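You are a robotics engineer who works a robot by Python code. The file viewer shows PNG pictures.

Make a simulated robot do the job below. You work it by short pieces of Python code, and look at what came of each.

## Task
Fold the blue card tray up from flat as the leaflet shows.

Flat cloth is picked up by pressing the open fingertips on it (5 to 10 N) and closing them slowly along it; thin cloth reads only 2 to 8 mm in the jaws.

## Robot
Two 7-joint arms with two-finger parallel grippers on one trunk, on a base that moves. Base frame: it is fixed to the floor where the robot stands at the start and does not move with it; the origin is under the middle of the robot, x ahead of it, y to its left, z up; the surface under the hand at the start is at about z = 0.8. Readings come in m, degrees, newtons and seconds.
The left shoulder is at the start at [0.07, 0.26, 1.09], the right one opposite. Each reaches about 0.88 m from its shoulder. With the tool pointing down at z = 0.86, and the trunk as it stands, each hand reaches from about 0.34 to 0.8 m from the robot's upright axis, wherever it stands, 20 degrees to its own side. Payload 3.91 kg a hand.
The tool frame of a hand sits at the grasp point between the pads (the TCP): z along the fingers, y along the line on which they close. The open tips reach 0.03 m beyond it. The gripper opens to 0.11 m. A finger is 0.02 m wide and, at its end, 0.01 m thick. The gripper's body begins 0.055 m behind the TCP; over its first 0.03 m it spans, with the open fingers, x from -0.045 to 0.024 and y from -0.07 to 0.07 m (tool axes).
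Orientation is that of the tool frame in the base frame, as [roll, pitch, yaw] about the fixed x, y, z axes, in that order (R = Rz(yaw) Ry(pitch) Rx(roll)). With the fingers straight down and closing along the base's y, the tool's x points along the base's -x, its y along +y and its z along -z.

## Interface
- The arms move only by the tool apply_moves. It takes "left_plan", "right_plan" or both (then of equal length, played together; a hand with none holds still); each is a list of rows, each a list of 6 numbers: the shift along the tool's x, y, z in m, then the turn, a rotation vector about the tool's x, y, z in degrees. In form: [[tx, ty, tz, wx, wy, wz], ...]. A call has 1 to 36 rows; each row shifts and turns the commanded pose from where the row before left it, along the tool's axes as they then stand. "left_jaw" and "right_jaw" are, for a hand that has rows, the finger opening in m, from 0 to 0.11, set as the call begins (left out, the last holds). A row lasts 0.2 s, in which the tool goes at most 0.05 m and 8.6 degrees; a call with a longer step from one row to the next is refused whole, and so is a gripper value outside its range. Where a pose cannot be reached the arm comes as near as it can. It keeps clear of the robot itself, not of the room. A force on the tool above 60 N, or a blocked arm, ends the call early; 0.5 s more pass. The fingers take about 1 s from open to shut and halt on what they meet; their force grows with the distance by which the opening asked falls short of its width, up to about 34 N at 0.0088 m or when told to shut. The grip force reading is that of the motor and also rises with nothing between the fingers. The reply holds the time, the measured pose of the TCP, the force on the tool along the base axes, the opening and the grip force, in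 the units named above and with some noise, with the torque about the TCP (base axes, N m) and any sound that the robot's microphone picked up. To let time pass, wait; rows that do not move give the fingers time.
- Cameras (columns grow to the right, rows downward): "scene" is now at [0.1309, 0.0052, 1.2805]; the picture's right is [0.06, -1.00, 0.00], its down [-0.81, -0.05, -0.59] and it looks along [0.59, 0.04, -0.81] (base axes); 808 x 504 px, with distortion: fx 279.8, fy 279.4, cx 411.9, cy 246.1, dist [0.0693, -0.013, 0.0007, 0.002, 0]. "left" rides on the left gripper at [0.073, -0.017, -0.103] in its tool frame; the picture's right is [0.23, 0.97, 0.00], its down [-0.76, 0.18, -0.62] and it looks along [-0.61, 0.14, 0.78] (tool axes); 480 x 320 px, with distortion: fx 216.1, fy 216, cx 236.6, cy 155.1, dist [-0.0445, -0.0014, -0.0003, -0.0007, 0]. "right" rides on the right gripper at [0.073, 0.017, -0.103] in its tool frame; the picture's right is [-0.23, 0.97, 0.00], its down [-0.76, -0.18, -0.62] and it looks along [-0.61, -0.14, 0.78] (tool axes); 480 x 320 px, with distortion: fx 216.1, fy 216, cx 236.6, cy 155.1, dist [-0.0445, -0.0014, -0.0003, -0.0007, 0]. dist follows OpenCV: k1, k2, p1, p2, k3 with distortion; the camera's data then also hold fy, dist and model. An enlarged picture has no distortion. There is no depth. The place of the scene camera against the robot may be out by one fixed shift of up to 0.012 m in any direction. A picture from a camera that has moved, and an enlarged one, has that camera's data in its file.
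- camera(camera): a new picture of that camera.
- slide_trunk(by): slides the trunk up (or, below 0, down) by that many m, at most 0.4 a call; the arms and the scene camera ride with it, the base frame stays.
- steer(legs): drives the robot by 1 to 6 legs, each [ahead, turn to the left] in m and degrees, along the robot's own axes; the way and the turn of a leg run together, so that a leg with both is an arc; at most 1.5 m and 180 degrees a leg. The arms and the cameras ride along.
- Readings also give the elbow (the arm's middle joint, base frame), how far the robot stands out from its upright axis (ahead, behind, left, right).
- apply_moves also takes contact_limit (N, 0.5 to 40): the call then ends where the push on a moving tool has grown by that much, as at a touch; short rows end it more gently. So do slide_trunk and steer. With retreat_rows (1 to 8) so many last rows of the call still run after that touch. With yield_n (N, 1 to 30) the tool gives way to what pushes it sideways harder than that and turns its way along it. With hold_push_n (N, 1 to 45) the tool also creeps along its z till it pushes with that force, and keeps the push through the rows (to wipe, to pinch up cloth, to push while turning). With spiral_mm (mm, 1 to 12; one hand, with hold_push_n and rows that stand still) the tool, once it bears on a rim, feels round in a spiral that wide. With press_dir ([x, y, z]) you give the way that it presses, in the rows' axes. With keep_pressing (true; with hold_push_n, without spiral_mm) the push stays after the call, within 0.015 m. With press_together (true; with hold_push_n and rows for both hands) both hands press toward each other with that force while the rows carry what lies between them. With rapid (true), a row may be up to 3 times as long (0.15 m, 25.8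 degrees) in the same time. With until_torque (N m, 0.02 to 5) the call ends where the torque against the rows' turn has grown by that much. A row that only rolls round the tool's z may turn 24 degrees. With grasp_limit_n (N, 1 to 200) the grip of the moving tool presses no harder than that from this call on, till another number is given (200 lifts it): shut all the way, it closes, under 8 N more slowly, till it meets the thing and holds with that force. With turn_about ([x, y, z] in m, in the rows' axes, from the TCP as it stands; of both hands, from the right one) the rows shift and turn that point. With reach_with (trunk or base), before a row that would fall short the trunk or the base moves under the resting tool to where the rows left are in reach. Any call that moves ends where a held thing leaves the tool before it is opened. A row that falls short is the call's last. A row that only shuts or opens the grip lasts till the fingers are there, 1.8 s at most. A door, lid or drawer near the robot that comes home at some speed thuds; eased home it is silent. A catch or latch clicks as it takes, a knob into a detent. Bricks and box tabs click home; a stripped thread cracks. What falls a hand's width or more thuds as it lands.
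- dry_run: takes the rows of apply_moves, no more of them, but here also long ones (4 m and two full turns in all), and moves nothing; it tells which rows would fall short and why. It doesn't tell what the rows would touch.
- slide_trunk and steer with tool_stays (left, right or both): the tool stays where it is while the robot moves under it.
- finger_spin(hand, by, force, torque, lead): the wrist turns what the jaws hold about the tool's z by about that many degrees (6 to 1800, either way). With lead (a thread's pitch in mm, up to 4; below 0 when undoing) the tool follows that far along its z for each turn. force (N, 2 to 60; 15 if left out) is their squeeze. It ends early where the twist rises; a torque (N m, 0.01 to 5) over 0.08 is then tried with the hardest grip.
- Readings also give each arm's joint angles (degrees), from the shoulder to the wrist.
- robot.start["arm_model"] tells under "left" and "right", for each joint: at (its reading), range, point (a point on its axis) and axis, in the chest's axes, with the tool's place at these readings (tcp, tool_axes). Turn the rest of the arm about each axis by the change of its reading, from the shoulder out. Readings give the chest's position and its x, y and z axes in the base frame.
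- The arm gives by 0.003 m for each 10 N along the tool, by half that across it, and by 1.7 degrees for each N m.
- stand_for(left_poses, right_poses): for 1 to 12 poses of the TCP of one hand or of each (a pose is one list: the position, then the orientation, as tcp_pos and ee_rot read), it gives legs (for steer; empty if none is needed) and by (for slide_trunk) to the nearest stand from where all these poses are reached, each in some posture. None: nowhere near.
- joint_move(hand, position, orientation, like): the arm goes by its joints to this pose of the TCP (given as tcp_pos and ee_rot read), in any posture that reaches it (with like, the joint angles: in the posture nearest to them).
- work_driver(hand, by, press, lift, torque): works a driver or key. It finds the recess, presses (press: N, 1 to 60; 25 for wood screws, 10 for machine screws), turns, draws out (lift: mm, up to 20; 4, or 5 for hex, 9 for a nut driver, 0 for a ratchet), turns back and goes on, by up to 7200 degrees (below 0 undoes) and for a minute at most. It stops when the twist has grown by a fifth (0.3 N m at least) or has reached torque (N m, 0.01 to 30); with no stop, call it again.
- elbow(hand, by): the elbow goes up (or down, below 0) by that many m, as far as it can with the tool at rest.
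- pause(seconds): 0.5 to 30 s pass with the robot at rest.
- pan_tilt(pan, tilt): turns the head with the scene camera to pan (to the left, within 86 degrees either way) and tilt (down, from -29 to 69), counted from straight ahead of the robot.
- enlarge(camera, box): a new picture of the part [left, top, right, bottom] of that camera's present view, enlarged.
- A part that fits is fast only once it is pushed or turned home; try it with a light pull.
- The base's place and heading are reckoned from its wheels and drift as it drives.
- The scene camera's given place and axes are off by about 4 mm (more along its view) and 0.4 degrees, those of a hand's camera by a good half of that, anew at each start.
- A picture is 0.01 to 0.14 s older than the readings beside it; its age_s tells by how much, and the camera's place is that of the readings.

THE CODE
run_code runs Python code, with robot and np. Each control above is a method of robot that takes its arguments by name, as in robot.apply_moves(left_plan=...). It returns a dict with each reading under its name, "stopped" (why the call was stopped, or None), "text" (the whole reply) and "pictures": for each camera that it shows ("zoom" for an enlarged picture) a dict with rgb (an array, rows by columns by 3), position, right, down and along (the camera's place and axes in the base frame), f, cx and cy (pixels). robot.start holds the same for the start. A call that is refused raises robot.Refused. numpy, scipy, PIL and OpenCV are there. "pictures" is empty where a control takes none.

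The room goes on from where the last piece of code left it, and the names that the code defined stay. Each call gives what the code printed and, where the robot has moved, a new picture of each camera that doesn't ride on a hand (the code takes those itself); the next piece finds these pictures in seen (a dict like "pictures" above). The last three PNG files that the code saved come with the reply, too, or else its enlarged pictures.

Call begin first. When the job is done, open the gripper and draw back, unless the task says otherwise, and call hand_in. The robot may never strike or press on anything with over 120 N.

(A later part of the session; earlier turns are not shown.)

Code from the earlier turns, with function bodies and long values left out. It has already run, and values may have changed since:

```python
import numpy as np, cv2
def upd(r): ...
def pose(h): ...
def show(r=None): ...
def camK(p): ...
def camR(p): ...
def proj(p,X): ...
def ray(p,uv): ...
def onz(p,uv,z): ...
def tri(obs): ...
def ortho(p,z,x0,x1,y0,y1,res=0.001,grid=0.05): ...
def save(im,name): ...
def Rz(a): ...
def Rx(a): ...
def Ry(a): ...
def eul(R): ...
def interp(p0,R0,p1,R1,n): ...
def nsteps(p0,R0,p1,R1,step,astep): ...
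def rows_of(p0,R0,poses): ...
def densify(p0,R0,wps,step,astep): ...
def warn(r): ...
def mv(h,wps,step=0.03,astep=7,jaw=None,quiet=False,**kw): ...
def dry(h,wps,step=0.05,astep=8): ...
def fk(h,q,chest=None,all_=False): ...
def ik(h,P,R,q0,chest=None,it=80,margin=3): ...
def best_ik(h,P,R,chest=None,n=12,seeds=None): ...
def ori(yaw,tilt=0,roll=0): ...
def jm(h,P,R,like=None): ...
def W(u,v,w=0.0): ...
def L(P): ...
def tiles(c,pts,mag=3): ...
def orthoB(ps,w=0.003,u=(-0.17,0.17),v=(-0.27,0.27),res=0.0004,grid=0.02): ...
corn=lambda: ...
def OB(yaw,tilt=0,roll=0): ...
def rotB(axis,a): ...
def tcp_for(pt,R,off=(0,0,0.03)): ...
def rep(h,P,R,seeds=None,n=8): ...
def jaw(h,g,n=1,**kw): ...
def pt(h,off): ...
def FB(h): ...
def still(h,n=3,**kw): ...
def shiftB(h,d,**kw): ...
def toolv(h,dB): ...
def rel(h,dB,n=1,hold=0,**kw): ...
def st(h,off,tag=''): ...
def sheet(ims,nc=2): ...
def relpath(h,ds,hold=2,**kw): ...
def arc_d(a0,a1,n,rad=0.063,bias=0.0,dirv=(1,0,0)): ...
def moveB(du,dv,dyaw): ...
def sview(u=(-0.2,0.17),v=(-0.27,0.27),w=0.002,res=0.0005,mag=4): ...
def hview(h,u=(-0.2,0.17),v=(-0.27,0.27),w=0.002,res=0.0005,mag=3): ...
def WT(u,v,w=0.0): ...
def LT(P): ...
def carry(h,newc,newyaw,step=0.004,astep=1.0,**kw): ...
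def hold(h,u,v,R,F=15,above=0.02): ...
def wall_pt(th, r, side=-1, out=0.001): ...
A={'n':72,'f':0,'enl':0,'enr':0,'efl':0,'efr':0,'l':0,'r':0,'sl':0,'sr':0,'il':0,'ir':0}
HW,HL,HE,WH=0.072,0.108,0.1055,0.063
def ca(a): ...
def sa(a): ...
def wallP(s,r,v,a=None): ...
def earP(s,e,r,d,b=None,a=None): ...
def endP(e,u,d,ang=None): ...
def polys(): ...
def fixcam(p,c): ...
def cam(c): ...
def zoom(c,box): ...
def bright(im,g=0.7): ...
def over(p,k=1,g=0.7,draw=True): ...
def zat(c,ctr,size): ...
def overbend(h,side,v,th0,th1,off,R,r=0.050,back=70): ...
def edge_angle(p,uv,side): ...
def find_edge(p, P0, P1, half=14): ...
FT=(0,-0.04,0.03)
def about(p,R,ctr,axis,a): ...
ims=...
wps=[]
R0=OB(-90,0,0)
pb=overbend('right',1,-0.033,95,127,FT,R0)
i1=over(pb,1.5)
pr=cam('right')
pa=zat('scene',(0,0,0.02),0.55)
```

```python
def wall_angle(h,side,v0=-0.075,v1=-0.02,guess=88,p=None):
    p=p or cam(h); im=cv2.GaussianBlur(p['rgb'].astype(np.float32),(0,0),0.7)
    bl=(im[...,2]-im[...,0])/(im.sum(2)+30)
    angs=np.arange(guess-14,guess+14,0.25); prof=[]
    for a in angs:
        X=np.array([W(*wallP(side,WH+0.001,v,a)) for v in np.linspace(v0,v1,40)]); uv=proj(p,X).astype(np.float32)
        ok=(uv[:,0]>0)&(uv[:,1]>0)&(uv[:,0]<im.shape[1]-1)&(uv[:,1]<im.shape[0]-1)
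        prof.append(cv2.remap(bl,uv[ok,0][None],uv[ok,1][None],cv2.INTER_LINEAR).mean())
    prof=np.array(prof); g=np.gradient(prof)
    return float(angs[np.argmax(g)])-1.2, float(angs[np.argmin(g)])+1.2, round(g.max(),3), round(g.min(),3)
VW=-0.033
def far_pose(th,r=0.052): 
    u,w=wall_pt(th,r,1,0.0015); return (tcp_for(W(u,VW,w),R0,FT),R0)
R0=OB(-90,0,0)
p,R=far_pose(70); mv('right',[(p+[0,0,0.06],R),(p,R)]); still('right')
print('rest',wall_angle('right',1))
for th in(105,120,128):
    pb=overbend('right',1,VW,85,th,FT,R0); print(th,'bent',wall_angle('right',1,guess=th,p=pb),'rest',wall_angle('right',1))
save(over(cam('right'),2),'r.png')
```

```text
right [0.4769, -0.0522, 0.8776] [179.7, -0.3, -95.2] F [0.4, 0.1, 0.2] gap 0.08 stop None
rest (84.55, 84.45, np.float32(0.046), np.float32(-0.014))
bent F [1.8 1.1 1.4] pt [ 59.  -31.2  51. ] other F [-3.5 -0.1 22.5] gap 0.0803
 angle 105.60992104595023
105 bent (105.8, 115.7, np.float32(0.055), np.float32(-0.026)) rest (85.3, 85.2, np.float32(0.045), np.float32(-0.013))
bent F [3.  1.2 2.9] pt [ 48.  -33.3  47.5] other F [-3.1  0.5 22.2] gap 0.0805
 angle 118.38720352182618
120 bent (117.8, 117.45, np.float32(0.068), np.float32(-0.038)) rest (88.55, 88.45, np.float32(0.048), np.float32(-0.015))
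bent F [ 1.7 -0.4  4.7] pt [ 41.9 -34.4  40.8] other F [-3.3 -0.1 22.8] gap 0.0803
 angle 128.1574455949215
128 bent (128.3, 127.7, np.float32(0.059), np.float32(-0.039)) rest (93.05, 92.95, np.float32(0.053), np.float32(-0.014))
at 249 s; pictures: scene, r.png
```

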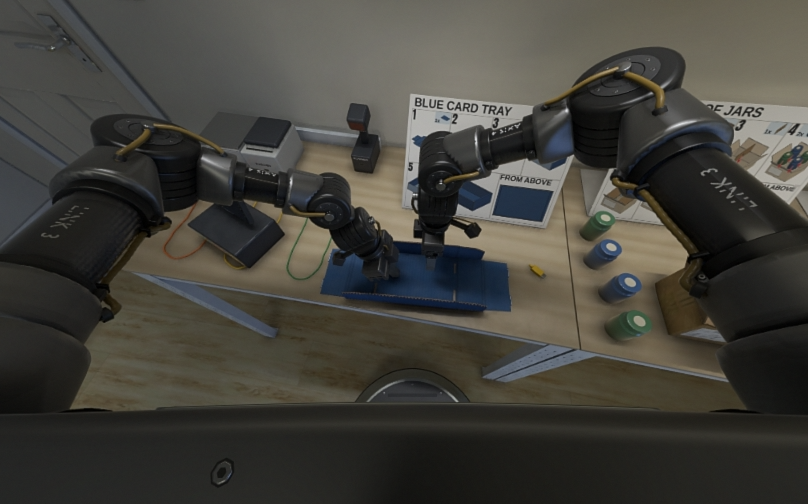

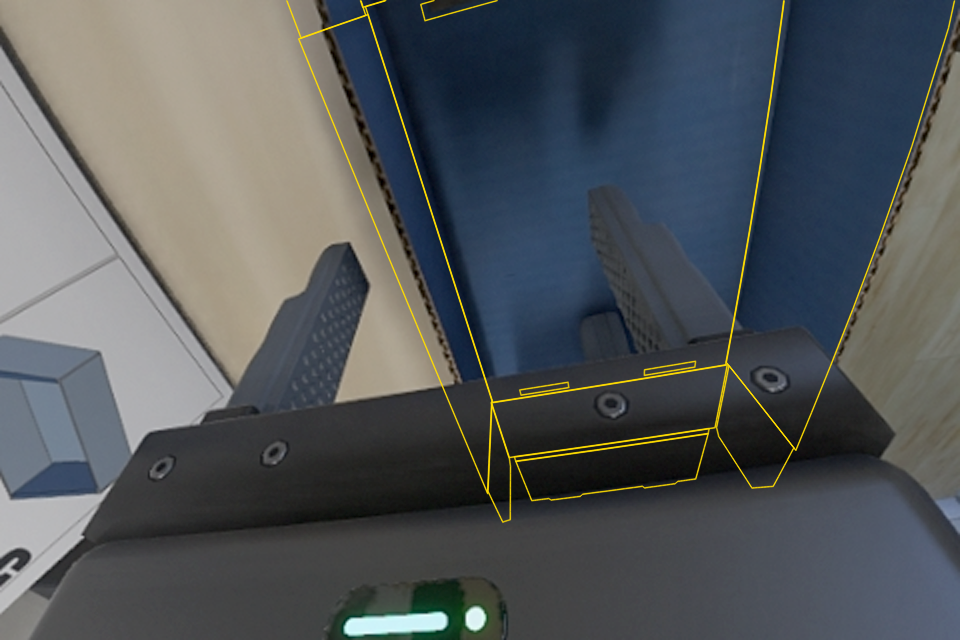

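```python
NT=(0,0.04,0.03)
def nudge_out(th):
    u,w=wall_pt(th,0.052,1,-0.0015)
    mv('right',[(tcp_for(W(0.06,VW,0.053),R0,NT),R0),(tcp_for(W(u,VW,w),R0,NT),R0)],step=0.015,quiet=True); still('right',3)
    a=wall_angle('right',1,guess=th); st('right',NT)
    mv('right',[far_pose(70)],quiet=True); still('right',3)
    b=wall_angle('right',1); print(th,'pushed',a,'rest',b); return b[0]
for th in(85,78,70):
    if nudge_out(th)<90.8: break
```

```text
F [ 0.3 -0.6 -0.3] pt [ 76.5 -33.2  55. ] other F [-2.2  0.4 22.1] gap 0.0801
85 pushed (84.05, 84.2, np.float32(0.038), np.float32(-0.02)) rest (84.3, 84.2, np.float32(0.046), np.float32(-0.014))
at 253 s; pictures: scene
```

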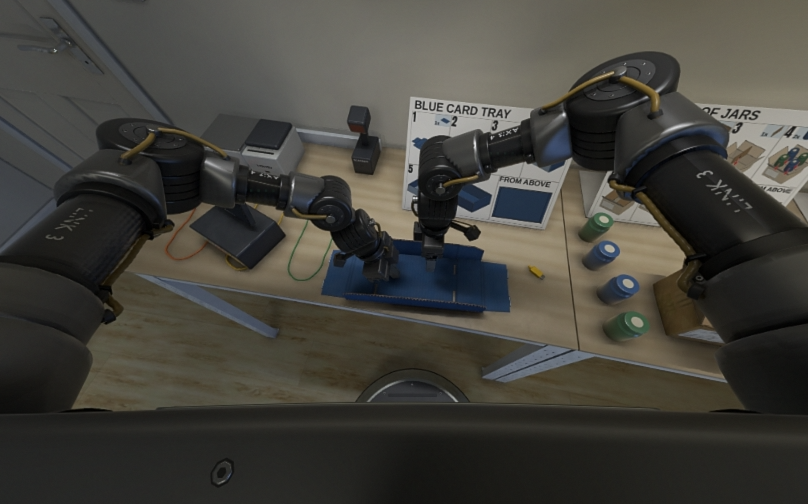

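```python
for th in(90,):
    mv('right',[far_pose(80),far_pose(th)],step=0.005,quiet=True); still('right',3); a=wall_angle('right',1)
    mv('right',[far_pose(70)],quiet=True); still('right',3); print(th,a,wall_angle('right',1))
def near_pose(th,r=0.052): 
    u,w=wall_pt(th,r,-1,0.0015); return (tcp_for(W(u,VW,w),R0,NT),R0)
p,R=near_pose(68); shiftB('right',(0,0,0.04)); mv('right',[(p+[0,0,0.04],R),(p,R)]); still('right')
print('near rest',wall_angle('right',-1))
for th in(90,):
    mv('right',[near_pose(80),near_pose(th)],step=0.005,quiet=True); still('right',3); a=wall_angle('right',-1)
    mv('right',[near_pose(70)],quiet=True); still('right',3); print(th,a,wall_angle('right',-1))
A['n']=A['f']=90
save(over(cam('right'),2),'r.png')
```

```text
90 (90.8, 90.7, np.float32(0.048), np.float32(-0.018)) (91.05, 90.95, np.float32(0.052), np.float32(-0.014))
right [0.4767, -0.0509, 0.9206] [179.7, 0.0, -94.5] F [0.7, 0.4, 0.3] gap 0.0801 stop None
right [0.3714, -0.0397, 0.8772] [-179.8, 0.0, -95.6] F [-0.7, -0.1, 0.2] gap 0.0801 stop None
near rest (83.05, 90.45, np.float32(0.046), np.float32(-0.006))
90 (89.55, 89.7, np.float32(0.044), np.float32(-0.013)) (90.05, 75.2, np.float32(0.039), np.float32(-0.003))
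at 263 s; pictures: scene, r.png
```

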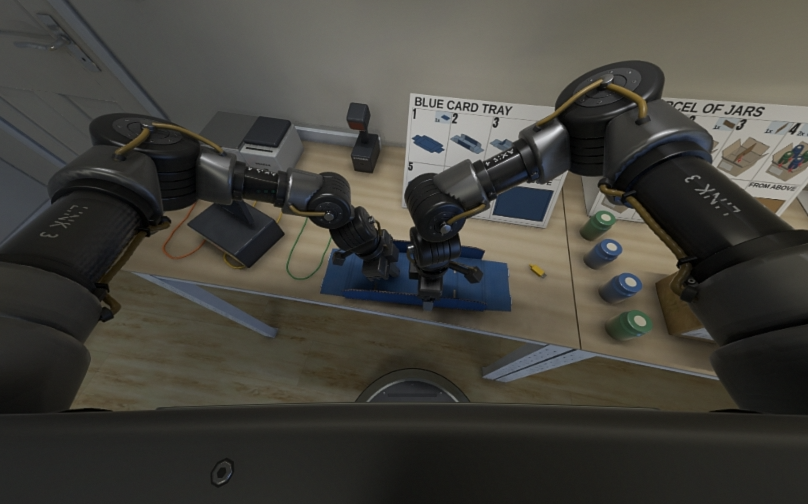

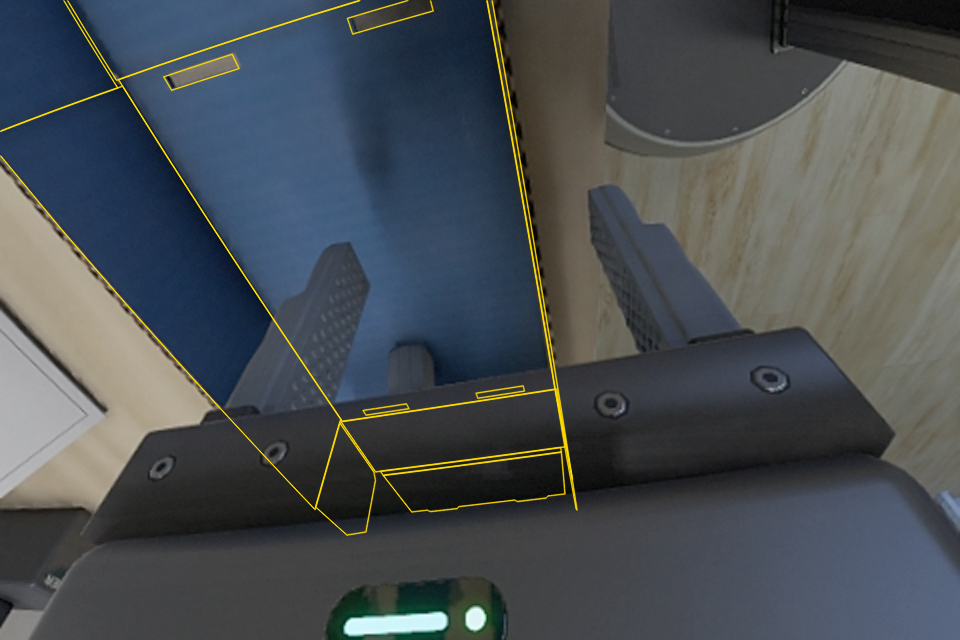

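```python
def ear_pose(s,e,b,flip,d=0.042,wt=0.014):
    dv=np.array([-s*sa(b),e*ca(b),0]); hd=np.degrees(np.arctan2(dv[1],dv[0]))+(180 if flip else 0)
    return W(*(np.array([s*HW,e*HE,wt+0.03])+d*dv)),OB(hd,0,0)
p,R=ear_pose(-1,-1,0,False)
shiftB('right',(0,0,0.04)); jaw('right',0.022)
mv('right',[(p+[0,0,0.07],R)])
dry('right',[ear_pose(-1,-1,b,False) for b in range(0,140,10)])
mv('right',[(p,R)],step=0.008,contact_limit=3)
save(over(cam('right'),2),'r.png')
```

```text
right [0.3738, -0.0409, 0.9193] [179.9, -0.1, -95.1] F [0.1, -0.3, -0.8] gap 0.0801 stop None
right [0.3417, -0.1547, 0.9131] [179.7, 0.1, -95.1] F [0.1, 0.6, -0.9] gap 0.0222 stop None
every row is in reach
right [0.3425, -0.1502, 0.845] [179.7, 0.0, -95.1] F [0.4, -0.1, -0.5] gap 0.0222 stop None
at 269 s; pictures: scene, r.png
```

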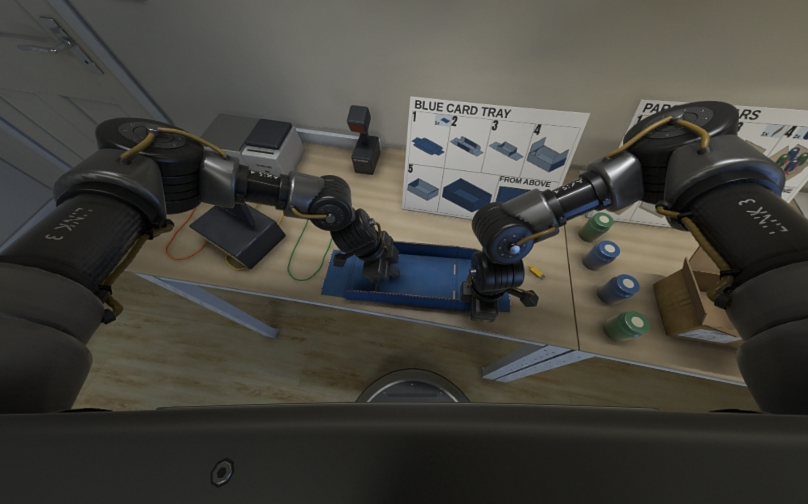

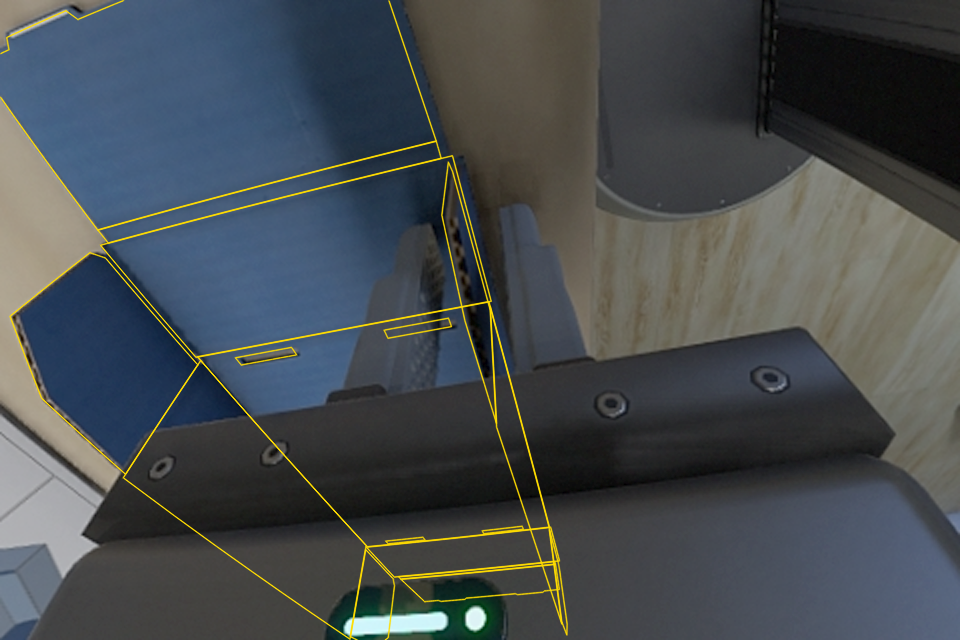

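```python
jaw('right',0.008)
mv('right',[ear_pose(-1,-1,b,False) for b in range(6,91,6)]); still('right'); st('right',(0,0,0))
A['enr']=87; ims=[over(cam('right'),1.5)]
mv('right',[ear_pose(-1,-1,b,False) for b in list(range(96,133,6))+[135]]); still('right',5); st('right',(0,0,0))
A['enr']=132; ims.append(over(cam('right'),1.5))
mv('right',[ear_pose(-1,-1,b,False) for b in range(129,86,-6)]); still('right'); st('right',(0,0,0))
jaw('right',0.022)
A['enr']=90; ims.append(over(cam('right'),1.5))
shiftB('right',(0,0,0.07)); ims.append(over(cam('right'),1.5))
save(sheet(ims),'r.png')
```

```text
right [0.389, -0.1149, 0.8436] [179.9, 0.0, -4.9] F [-0.2, -0.9, 0.2] gap 0.0083 stop None
 F [ 0.1 -0.7  0.4] pt [ -29.3 -105.7   43.5] other F [-3.1  1.3 21.4] gap 0.0083
right [0.3794, -0.085, 0.8442] [180.0, 0.0, 39.6] F [0.6, -0.2, 1.3] gap 0.0083 stop None
 F [ 1.  -1.   0.2] pt [-41.7 -76.5  44.2] other F [-2.6  1.3 22.3] gap 0.0083
right [0.3881, -0.1176, 0.844] [-179.9, 0.2, -7.7] F [0.0, 0.6, 0.9] gap 0.0082 stop None
 F [-0.3  0.4 -0.1] pt [ -30.4 -108.1   44.3] other F [-3.1  0.6 21. ] gap 0.0082
right [0.3893, -0.1165, 0.9144] [-179.8, 0.0, -7.7] F [-0.6, 0.4, -0.7] gap 0.0223 stop None
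at 282 s; pictures: scene, r.png
```

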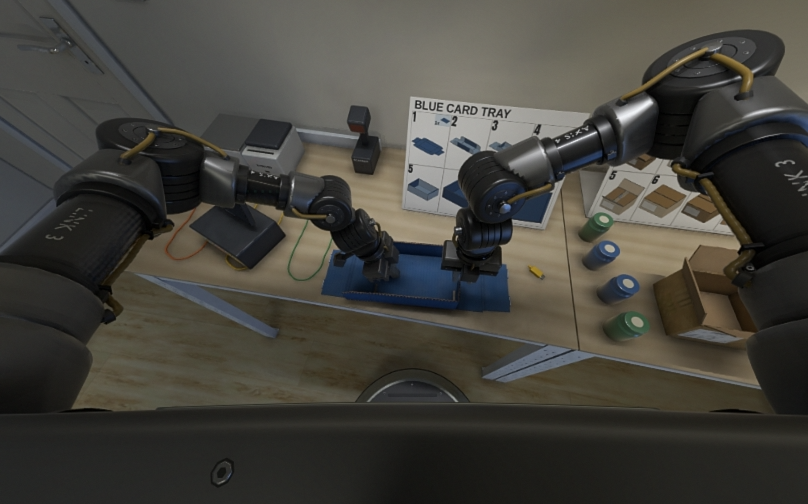

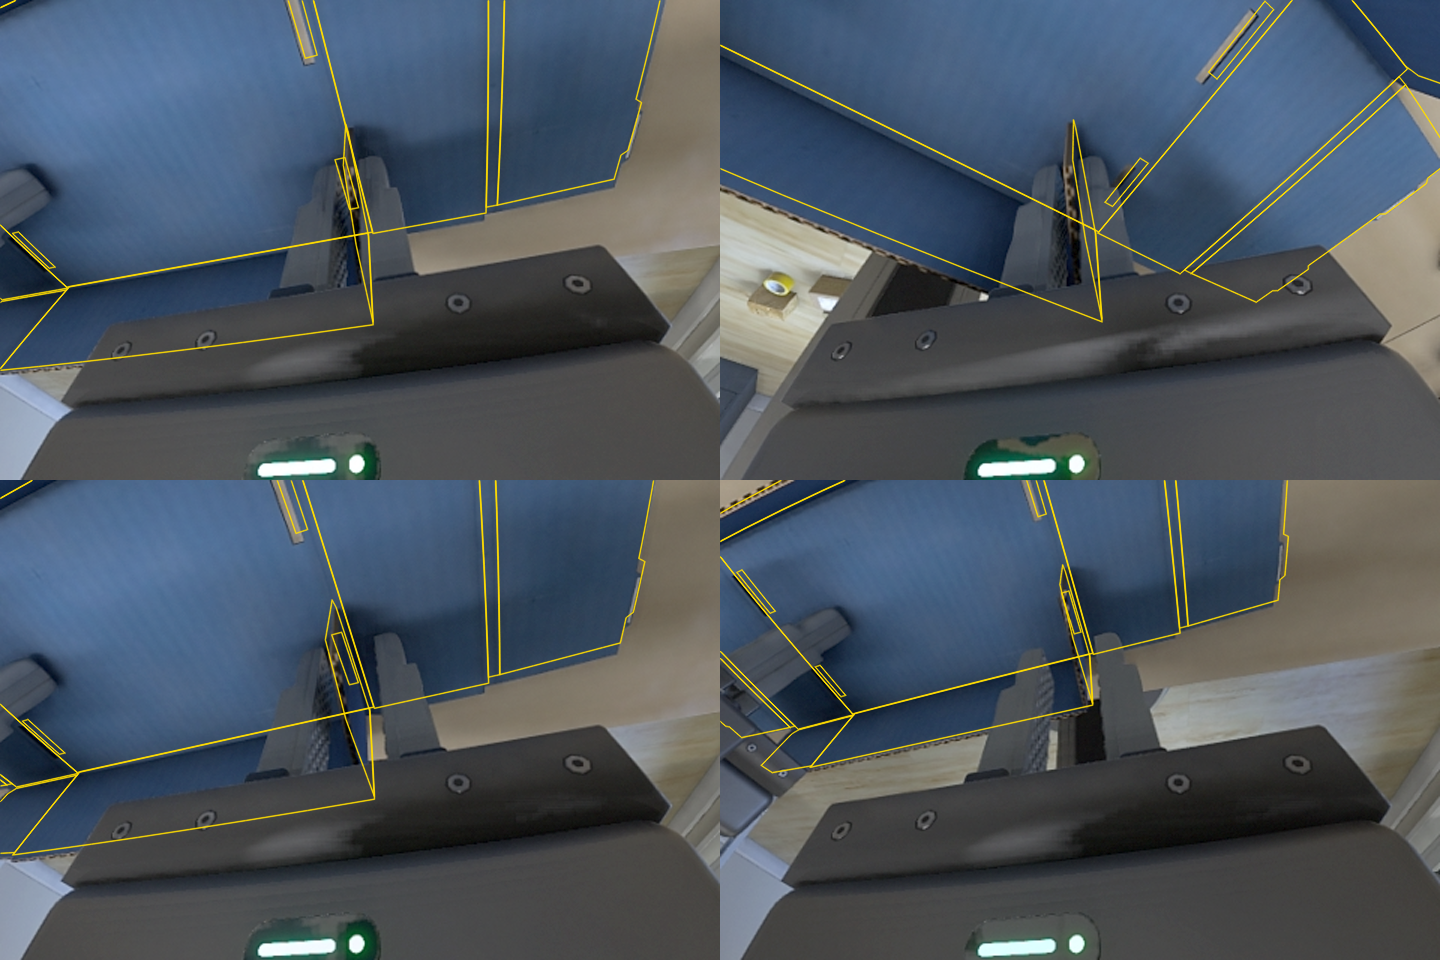

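```python
def fold_ear(h,s,e,flip,bmax=135,bend=86):
    p,R=ear_pose(s,e,0,flip)
    mv(h,[(p+[0,0,0.07],R)]); 
    r=dry(h,[ear_pose(s,e,b,flip) for b in range(0,140,10)])
    if 'every row' not in r['text']: return None
    r=mv(h,[(p,R)],step=0.008,contact_limit=3)
    if r['stopped']: return None
    k='e'+('n' if s<0 else 'f')+('l' if e>0 else 'r')
    ims=[over(cam(h),1.5)]
    jaw(h,0.008)
    mv(h,[ear_pose(s,e,b,flip) for b in list(range(6,bmax-2,6))+[bmax]]); still(h,5); st(h,(0,0,0))
    A[k]=bmax-3; ims.append(over(cam(h),1.5))
    mv(h,[ear_pose(s,e,b,flip) for b in list(range(bmax-6,bend,-6))+[bend]]); still(h); st(h,(0,0,0))
    jaw(h,0.022)
    A[k]=89; ims.append(over(cam(h),1.5))
    shiftB(h,(0,0,0.07)); ims.append(over(cam(h),1.5))
    save(sheet(ims),'r.png'); return True
mv('right',[(W(0.03,-0.16,0.115),OB(45))])
fold_ear('right',1,-1,True); show()
```

```text
right [0.4427, -0.1767, 0.914] [180.0, -0.1, 39.9] F [0.0, -1.0, 0.7] gap 0.0223 stop None
right [0.4861, -0.1634, 0.9149] [-179.7, 0.2, 84.8] F [0.0, 0.0, 0.0] gap 0.0223 stop None
every row is in reach
right [0.4866, -0.1671, 0.8443] [-179.8, 0.2, 84.7] F [0.6, -1.2, 0.8] gap 0.0223 stop None
right [0.4623, -0.0933, 0.8447] [-179.6, 0.2, -50.0] F [-1.6, -0.1, 0.4] gap 0.0082 stop None
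 F [-0.1 -0.   1.1] pt [ 41.4 -77.5  44.6] other F [-2.4  0.3 21. ] gap 0.0082
right [0.449, -0.1213, 0.8442] [179.6, 0.0, -1.0] F [0.3, 0.8, -0.7] gap 0.0081 stop None
 F [0.9 0.6 0.4] pt [  31.1 -106.3   44.3] other F [-1.7  0.2 20.9] gap 0.0081
right [0.4473, -0.1225, 0.914] [179.7, 0.1, -1.2] F [-0.1, 0.1, -0.1] gap 0.022 stop None
t 300.8 stopped None
  left [0.4373, 0.0504, 0.8343] [179.9, 20.5, 86.1] F [-2.2, 1.9, 25.0] gap 0.0 gf 23.1 j [75.3, 17.4, -116.6, 97.2, -40.4, -11.3, 69.5]
  right [0.4473, -0.1225, 0.914] [179.7, 0.1, -1.2] F [-0.1, 0.1, -0.1] gap 0.022 gf 0.0 j [83.7, 16.8, -108.3, 104.8, -72.2, -10.8, -1.6]
at 301 s; pictures: scene, r.png
```

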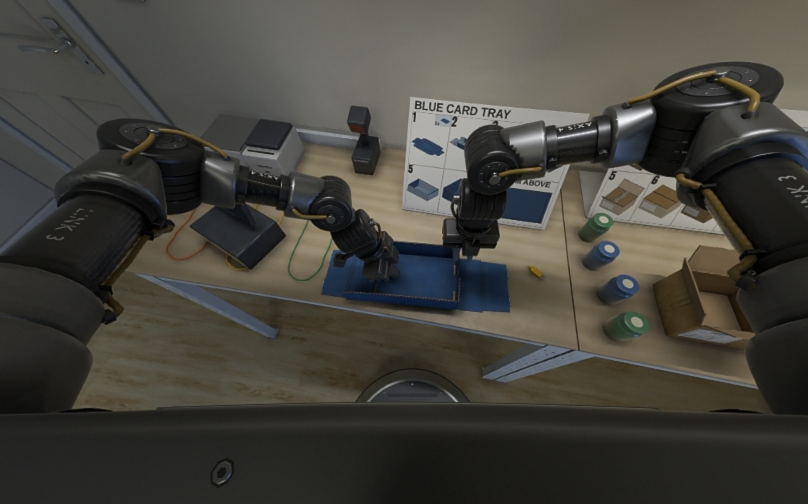

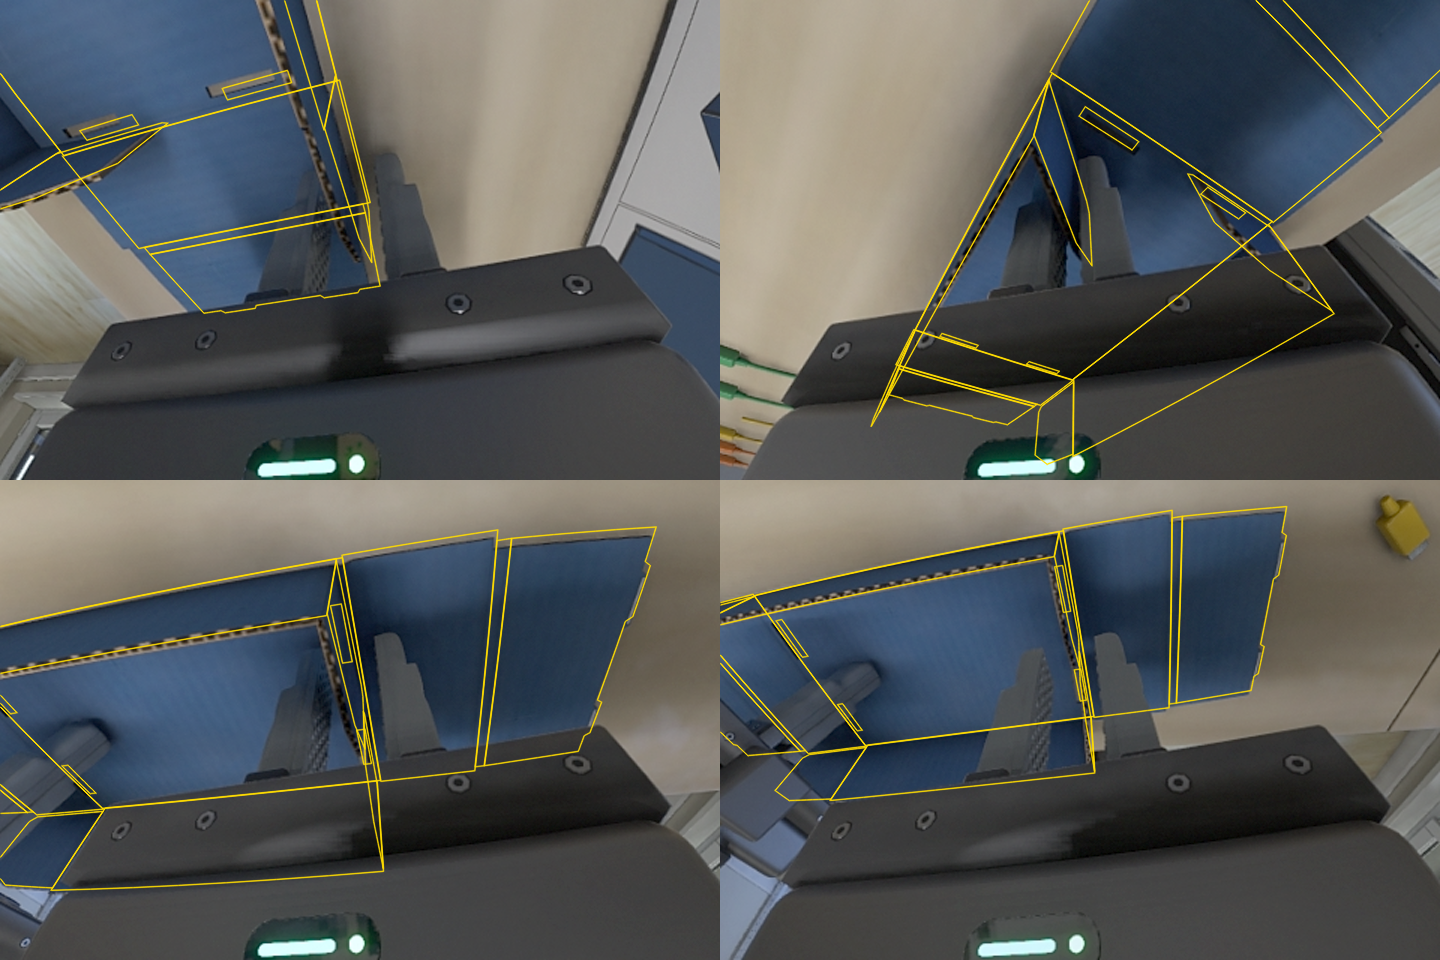

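```python
moveB(-0.001,0,0)
shiftB('left',(0,0,0.085)); 
mv('left',[(W(-0.05,0.16,0.125),OB(90,0,0))])
jaw('right',0.0)
RH=OB(90,17,180)
mv('right',[(W(0,-0.08,0.125),OB(-45)),(tcp_for(W(0,-0.05,0.085),RH),RH)])
hold('right',0.0,-0.05,RH,20)
save(over(zat('scene',(0,0,0.02),0.55),1.5),'s.png')
jaw('left',0.022)
fold_ear('left',-1,1,False); show()
```

```text
left [0.4378, 0.0498, 0.9121] [179.9, 20.2, 86.3] F [-0.6, -0.2, 0.2] gap 0.0 stop None
left [0.391, 0.1528, 0.9228] [180.0, -0.2, 85.0] F [0.4, 0.1, 1.0] gap 0.0 stop None
right [0.422, -0.0718, 0.914] [-179.9, 17.0, -95.0] F [-0.2, -0.6, 0.0] gap 0.0001 stop None
hold F [-0.9 -2.  20.6] pt [ -0.  -49.7   5.6] other F [0.2 0.6 0.1] gap 0.0001
left [0.3662, 0.1412, 0.9138] [-179.7, 0.1, 85.0] F [-1.2, -0.2, 0.6] gap 0.0221 stop None
every row is in reach
left [0.3696, 0.1415, 0.8445] [179.9, 0.2, 85.1] F [0.3, -0.4, 0.4] gap 0.0221 stop None
left [0.3938, 0.0668, 0.8442] [-179.7, 0.3, -50.0] F [0.6, 0.6, 0.7] gap 0.0081 stop None
 F [1.  0.6 1. ] pt [-40.   75.9  44.1] other F [-1.  -1.7 19.7] gap 0.0081
left [0.4059, 0.1001, 0.8434] [179.7, 0.0, -1.7] F [0.0, 0.3, -0.3] gap 0.008 stop None
 F [-0.3  1.1  0.2] pt [-30.6 110.   43.5] other F [-0.6 -2.4 20.1] gap 0.008
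left [0.4069, 0.097, 0.9129] [180.0, 0.1, -1.7] F [-0.9, 0.6, -0.3] gap 0.022 stop None
t 329.6 stopped None
  left [0.4069, 0.097, 0.9129] [180.0, 0.1, -1.7] F [-0.9, 0.6, -0.3] gap 0.022 gf 0.0 j [87.5, 11.1, -116.3, 112.1, -65.8, -11.9, 7.2]
  right [0.4215, -0.0706, 0.8343] [-179.8, 17.1, -94.8] F [-1.6, -1.0, 19.7] gap 0.0001 gf 25.2 j [67.9, 21.5, -105.3, 101.7, -52.4, -21.9, 76.4]
at 330 s; pictures: scene, s.png, r.png
```

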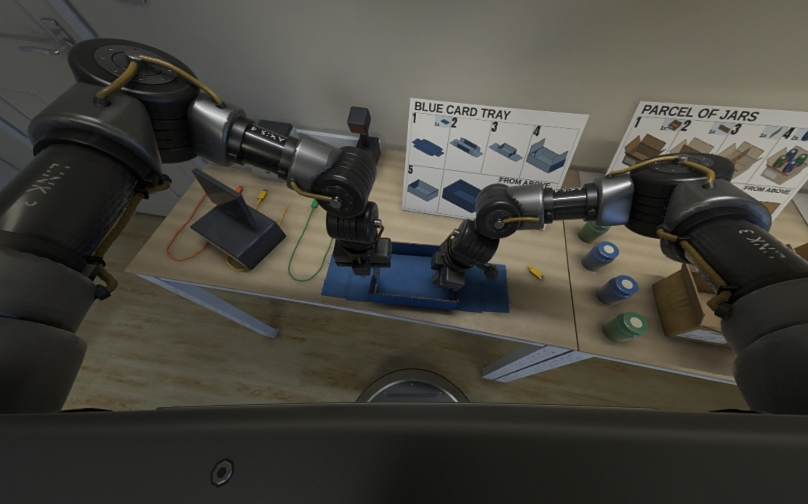

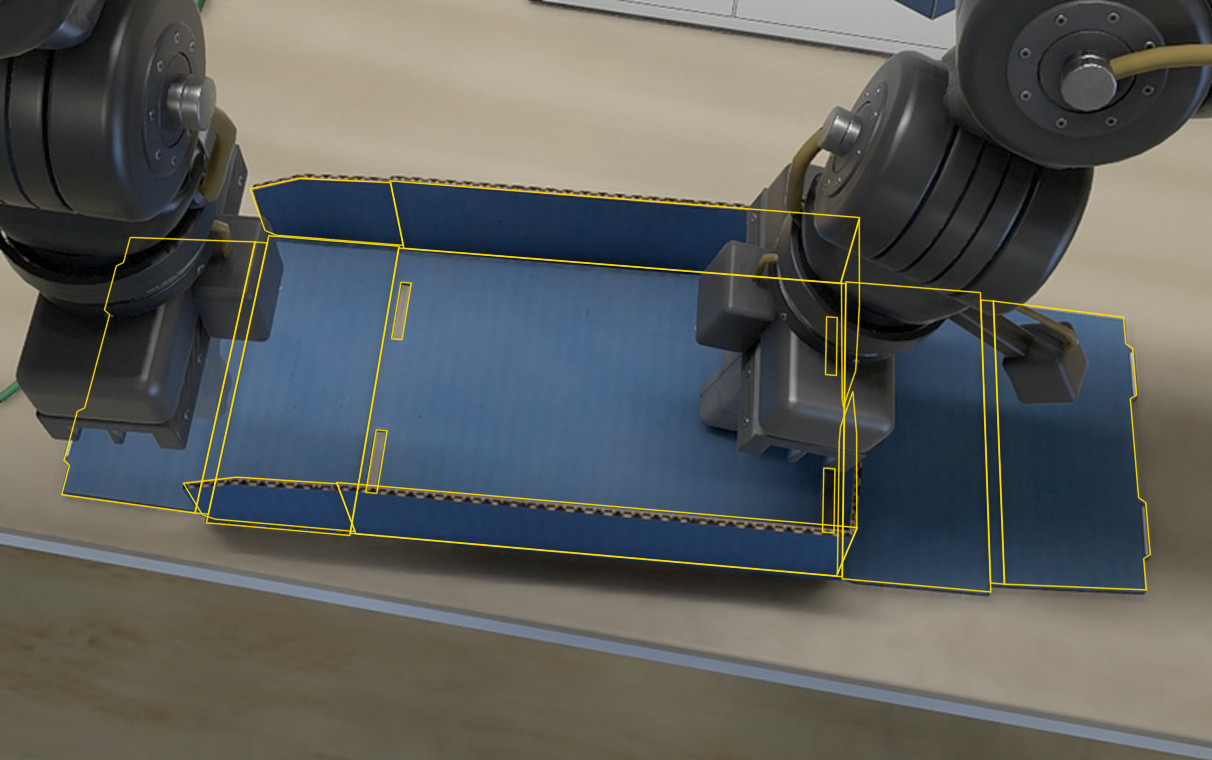

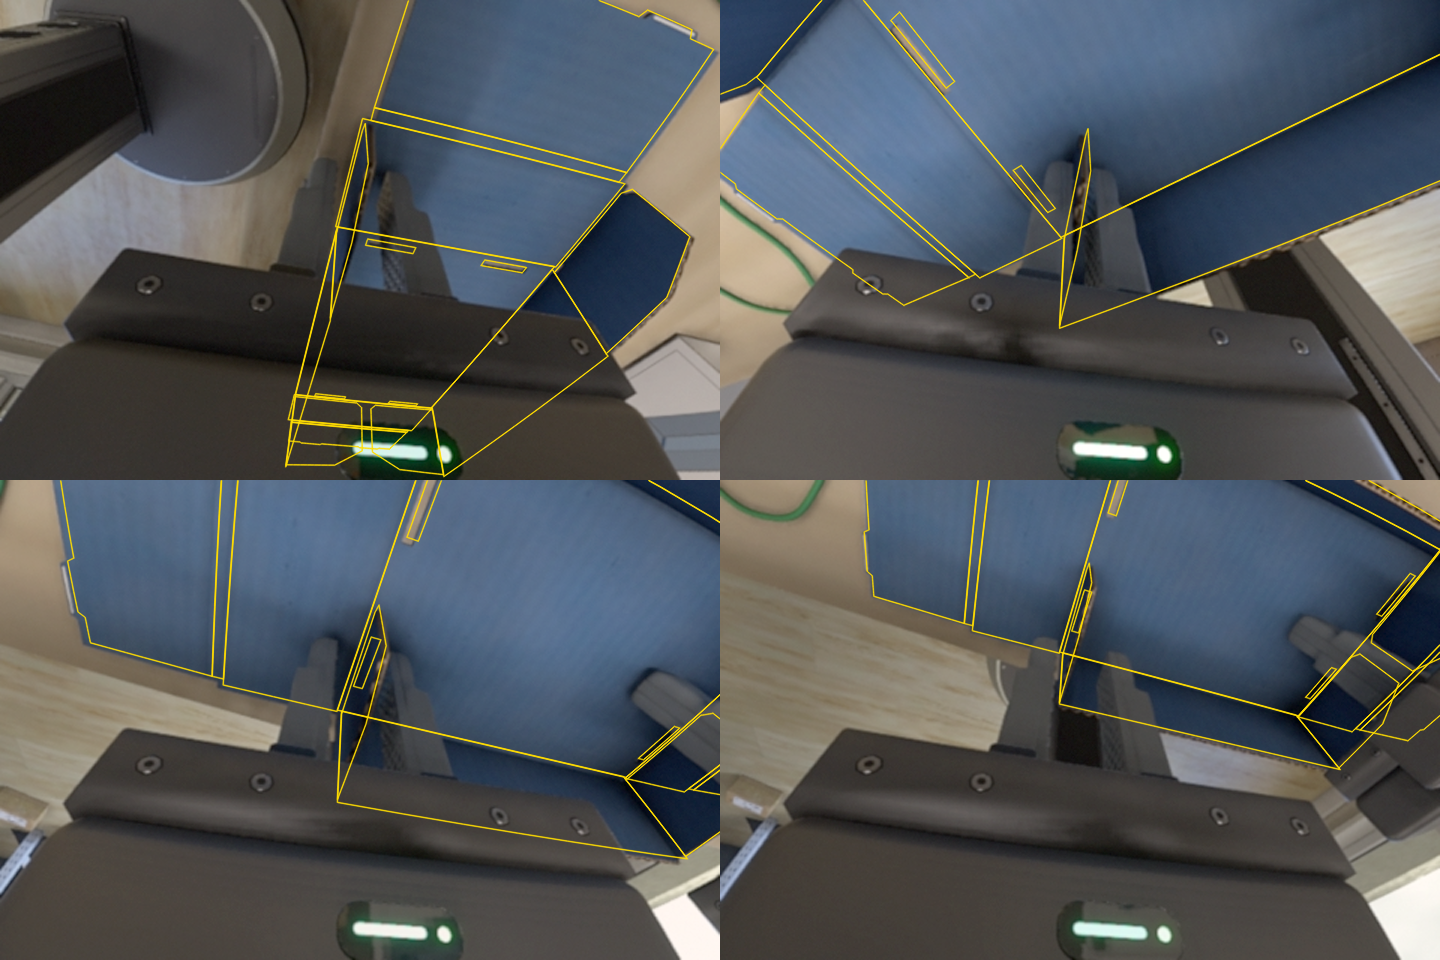

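```python
mv('left',[(W(0.03,0.16,0.115),OB(-45))])
fold_ear('left',1,1,True); show()
mv('left',[(W(0.0,0.2,0.16),OB(0,0,0))])
save(over(zat('scene',(0,0,0.02),0.55),1.5),'s.png')
```

```text
left [0.4702, 0.1443, 0.9126] [179.9, 0.2, -49.9] F [-0.7, 0.1, 0.1] gap 0.022 stop None
left [0.5114, 0.1288, 0.9168] [-179.8, 0.0, -94.9] F [-0.6, -0.9, 0.2] gap 0.022 stop None
every row is in reach
left [0.5108, 0.1284, 0.8425] [179.8, -0.1, -95.4] F [-0.3, 0.8, 0.4] gap 0.022 stop None
left [0.4742, 0.0582, 0.8449] [-179.9, 0.0, 40.1] F [0.2, 1.8, -0.3] gap 0.0081 stop None
 F [-0.4  0.3  0.1] pt [40.8 74.7 44.6] other F [-0.5 -3.2 20.2] gap 0.0081
left [0.4682, 0.0925, 0.8451] [-179.9, -0.2, -9.0] F [0.2, -0.7, 0.3] gap 0.008 stop None
 F [-0.3  0.2  0. ] pt [ 32.1 108.2  45.1] other F [-1.6 -2.5 19. ] gap 0.008
left [0.4682, 0.0938, 0.9139] [-179.9, -0.5, -8.7] F [0.1, -0.1, 0.3] gap 0.0222 stop None
t 348.3 stopped None
  left [0.4682, 0.0938, 0.9139] [-179.9, -0.5, -8.7] F [0.1, -0.1, 0.3] gap 0.0222 gf 0.0 j [86.2, 12.4, -109.2, 99.9, -70.8, -7.4, -11.9]
  right [0.4216, -0.0705, 0.8343] [-179.7, 17.1, -94.8] F [-1.2, -2.8, 19.5] gap 0.0001 gf 24.8 j [69.2, 21.8, -104.5, 103.6, -54.1, -21.7, 78.4]
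left [0.4476, 0.1869, 0.9597] [179.8, 0.3, -5.4] F [-0.1, -0.9, 0.7] gap 0.0222 stop None
at 350 s; pictures: scene, r.png, s.png
```

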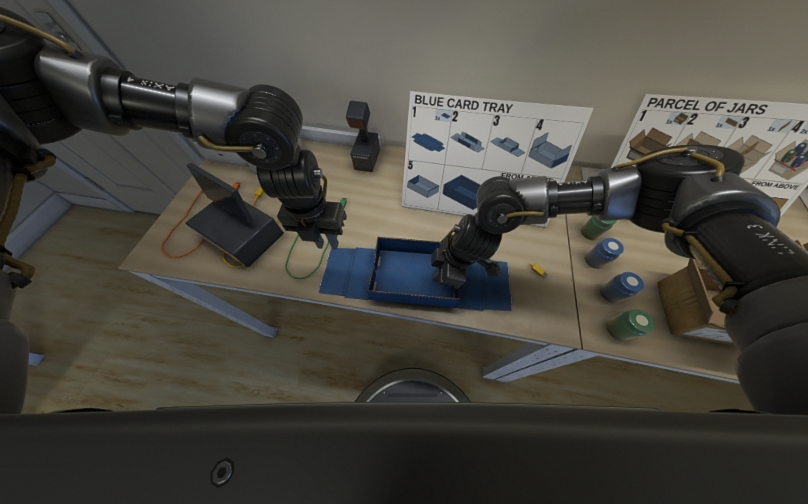

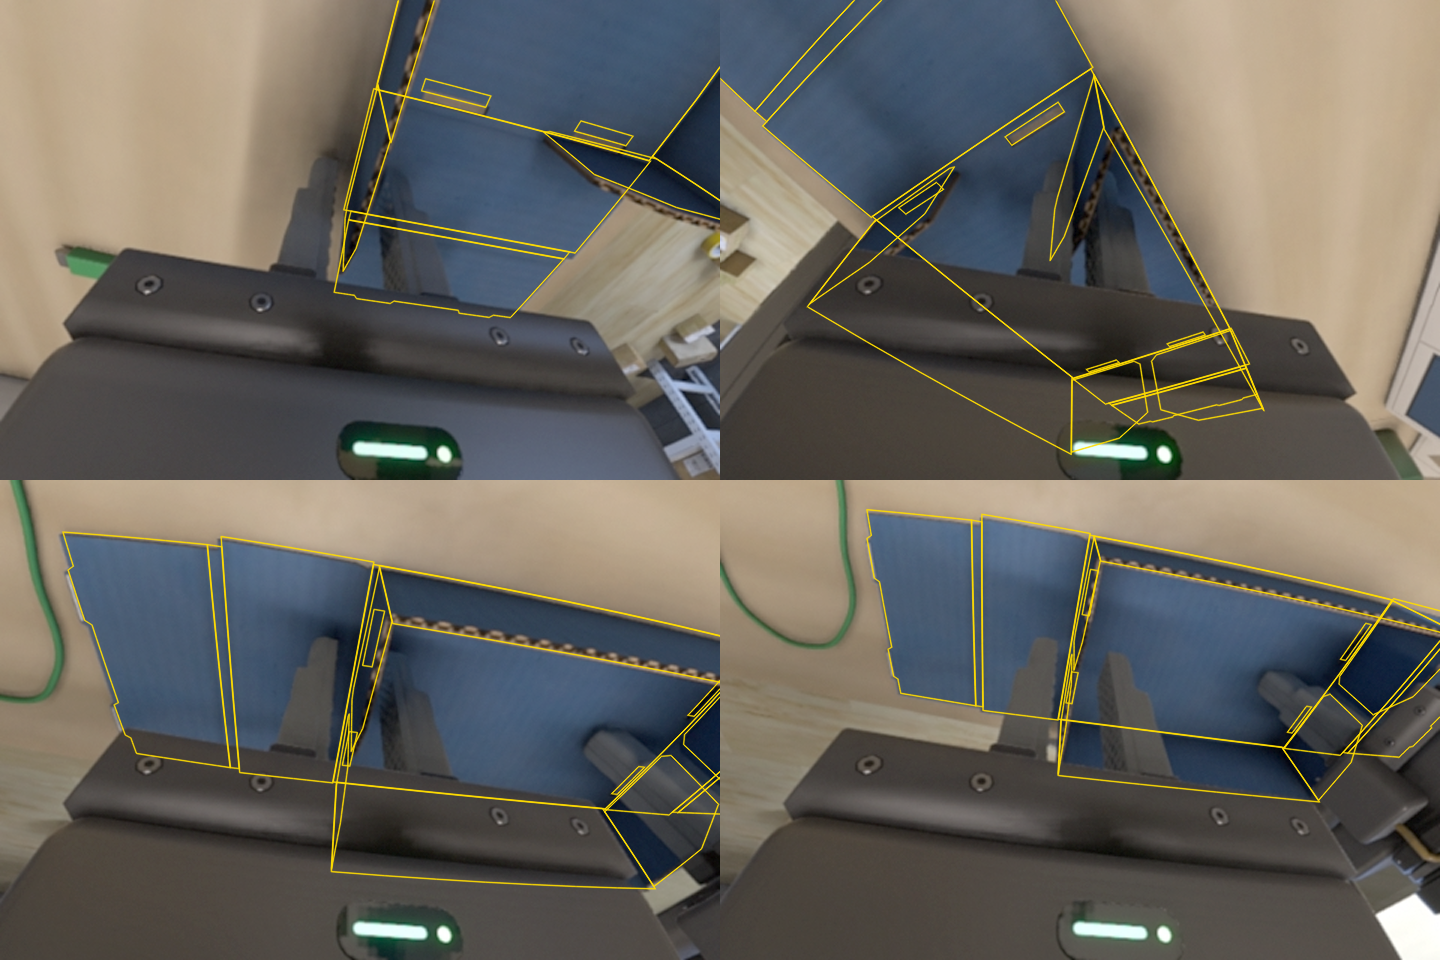

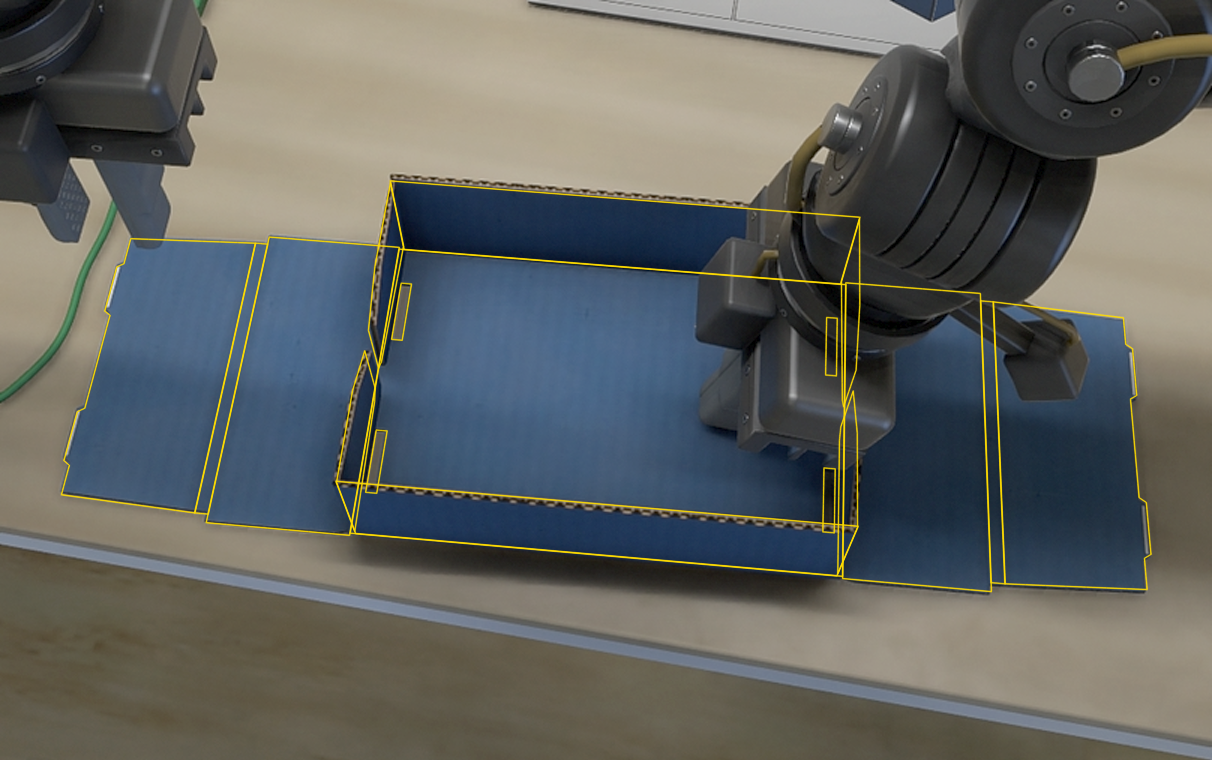

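```python
A['n']=87
shiftB('right',(0,0,0.085)); jaw('right',0.035)
PG=W(0.072,-0.02,0.048)
mv('right',[(PG+[0,0,0.06],RH)])
mv('right',[(PG,RH)],step=0.01,contact_limit=4)
save(over(cam('right'),1.5),'r.png')
jaw('left',0.08)
RE=rotB('x',-35)@OB(0,0,0); LT_=(0,-0.04,0.03)
PE=tcp_for(W(0.035,0.226,0.0075),RE,LT_); axE=-RE[:,2]
q=rep('left',PE,RE); dry('left',[(PE+axE*0.045+[0,0,0.04],RE),(PE+axE*0.045,RE),(PE,RE)])
print(LT(PE+axE*0.235))
```

```text
right [0.4232, -0.0701, 0.9096] [-180.0, 17.0, -95.0] F [0.5, 0.0, 0.3] gap 0.0001 stop None
right [0.4958, -0.0388, 0.9091] [179.9, 17.0, -95.0] F [0.3, -0.1, 0.2] gap 0.0352 stop None
right [0.4964, -0.0381, 0.8487] [-179.9, 16.9, -95.5] F [-0.4, -0.2, -0.3] gap 0.0352 stop None
left margin 35 [  75.   42. -112.   95.  -34.   11.  -44.] elbow [-0.114  0.497  0.403] wrist [0.035 0.319 0.211]
every row is in reach
[-0.0578  0.3308  0.2475]
at 357 s; pictures: scene, r.png
```

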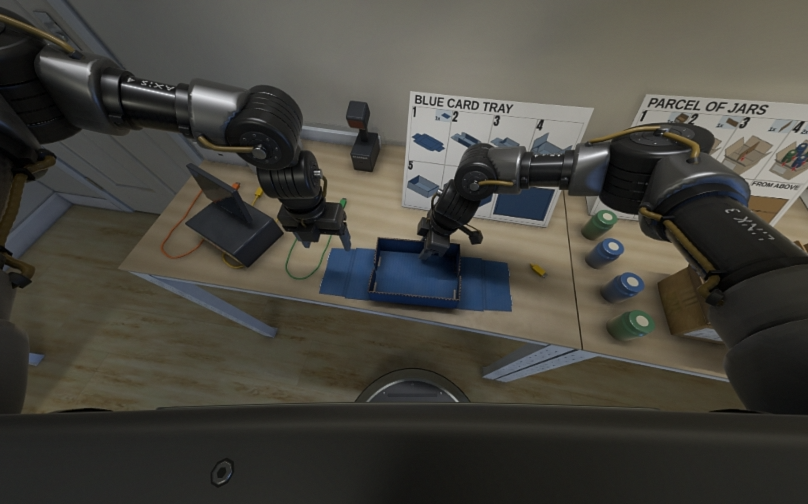

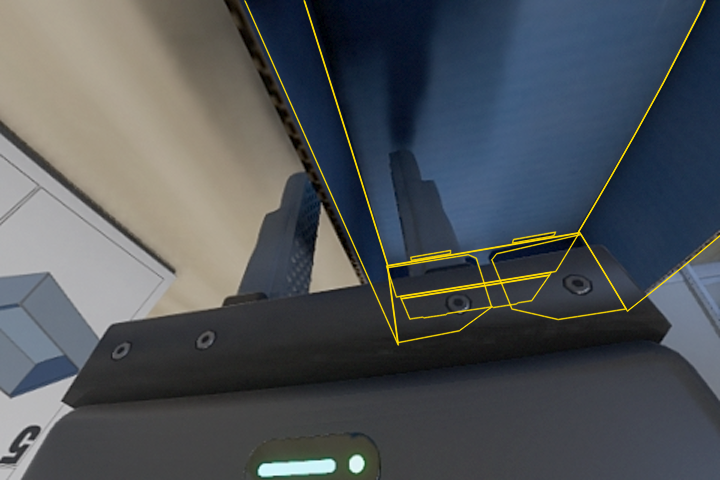

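```python
jaw('right',0.0,grasp_limit_n=30); still('right'); st('right',(0,0,0))
pG,RG=pose('right')
mv('right',[about(pG+[0,0,0.0005],RG,(0,-HL,0),'x',a) for a in(2,4,6,7)],step=0.004,astep=2); still('right'); st('right',(0,0,0))
PE=tcp_for(W(0.060,0.226,0.0075),RE,LT_)
mv('left',[(PE+axE*0.045+[0,0,0.05],RE)],step=0.02,astep=5)
pa=zat('scene',(0,0,0.02),0.55); pb=cam('left')
save(over(pa,1.5),'s.png'); save(over(pb,2),'l.png')
for h in(0.01,0.02,0.03,0.04,0.05): print(h,1.5*proj(pa,W(-0.066,0.237,h))[0].round(),2*proj(pb,W(-0.066,0.237,h))[0].round(),2*proj(pb,W(0.066,0.237,h))[0].round())
```

```text
F [ 0.5 -0.5  0.5] pt [ 71.8 -18.9  48.5] other F [-0.3  0.3  1.2] gap 0.0021
right [0.4944, -0.0442, 0.8592] [-179.6, 24.1, -95.4] F [-0.5, 0.1, 0.4] gap 0.0021 stop None
 F [-0.8 -0.6  0.3] pt [ 70.3 -25.3  59.1] other F [ 0.3  0.1 -0.1] gap 0.0021
left [0.5072, 0.2163, 0.9421] [144.7, 0.1, -5.4] F [0.1, 0.7, -0.9] gap 0.0801 stop None
0.01 [ 63. 486.] [310. 326.] [308. 112.]
0.02 [ 57. 477.] [316. 336.] [316. 120.]
0.03 [ 49.5 468. ] [322. 346.] [324. 128.]
0.04 [ 43.5 460.5] [328. 356.] [334. 136.]
0.05 [ 36.  451.5] [334. 368.] [342. 146.]
at 363 s; pictures: scene, s.png, l.png
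```

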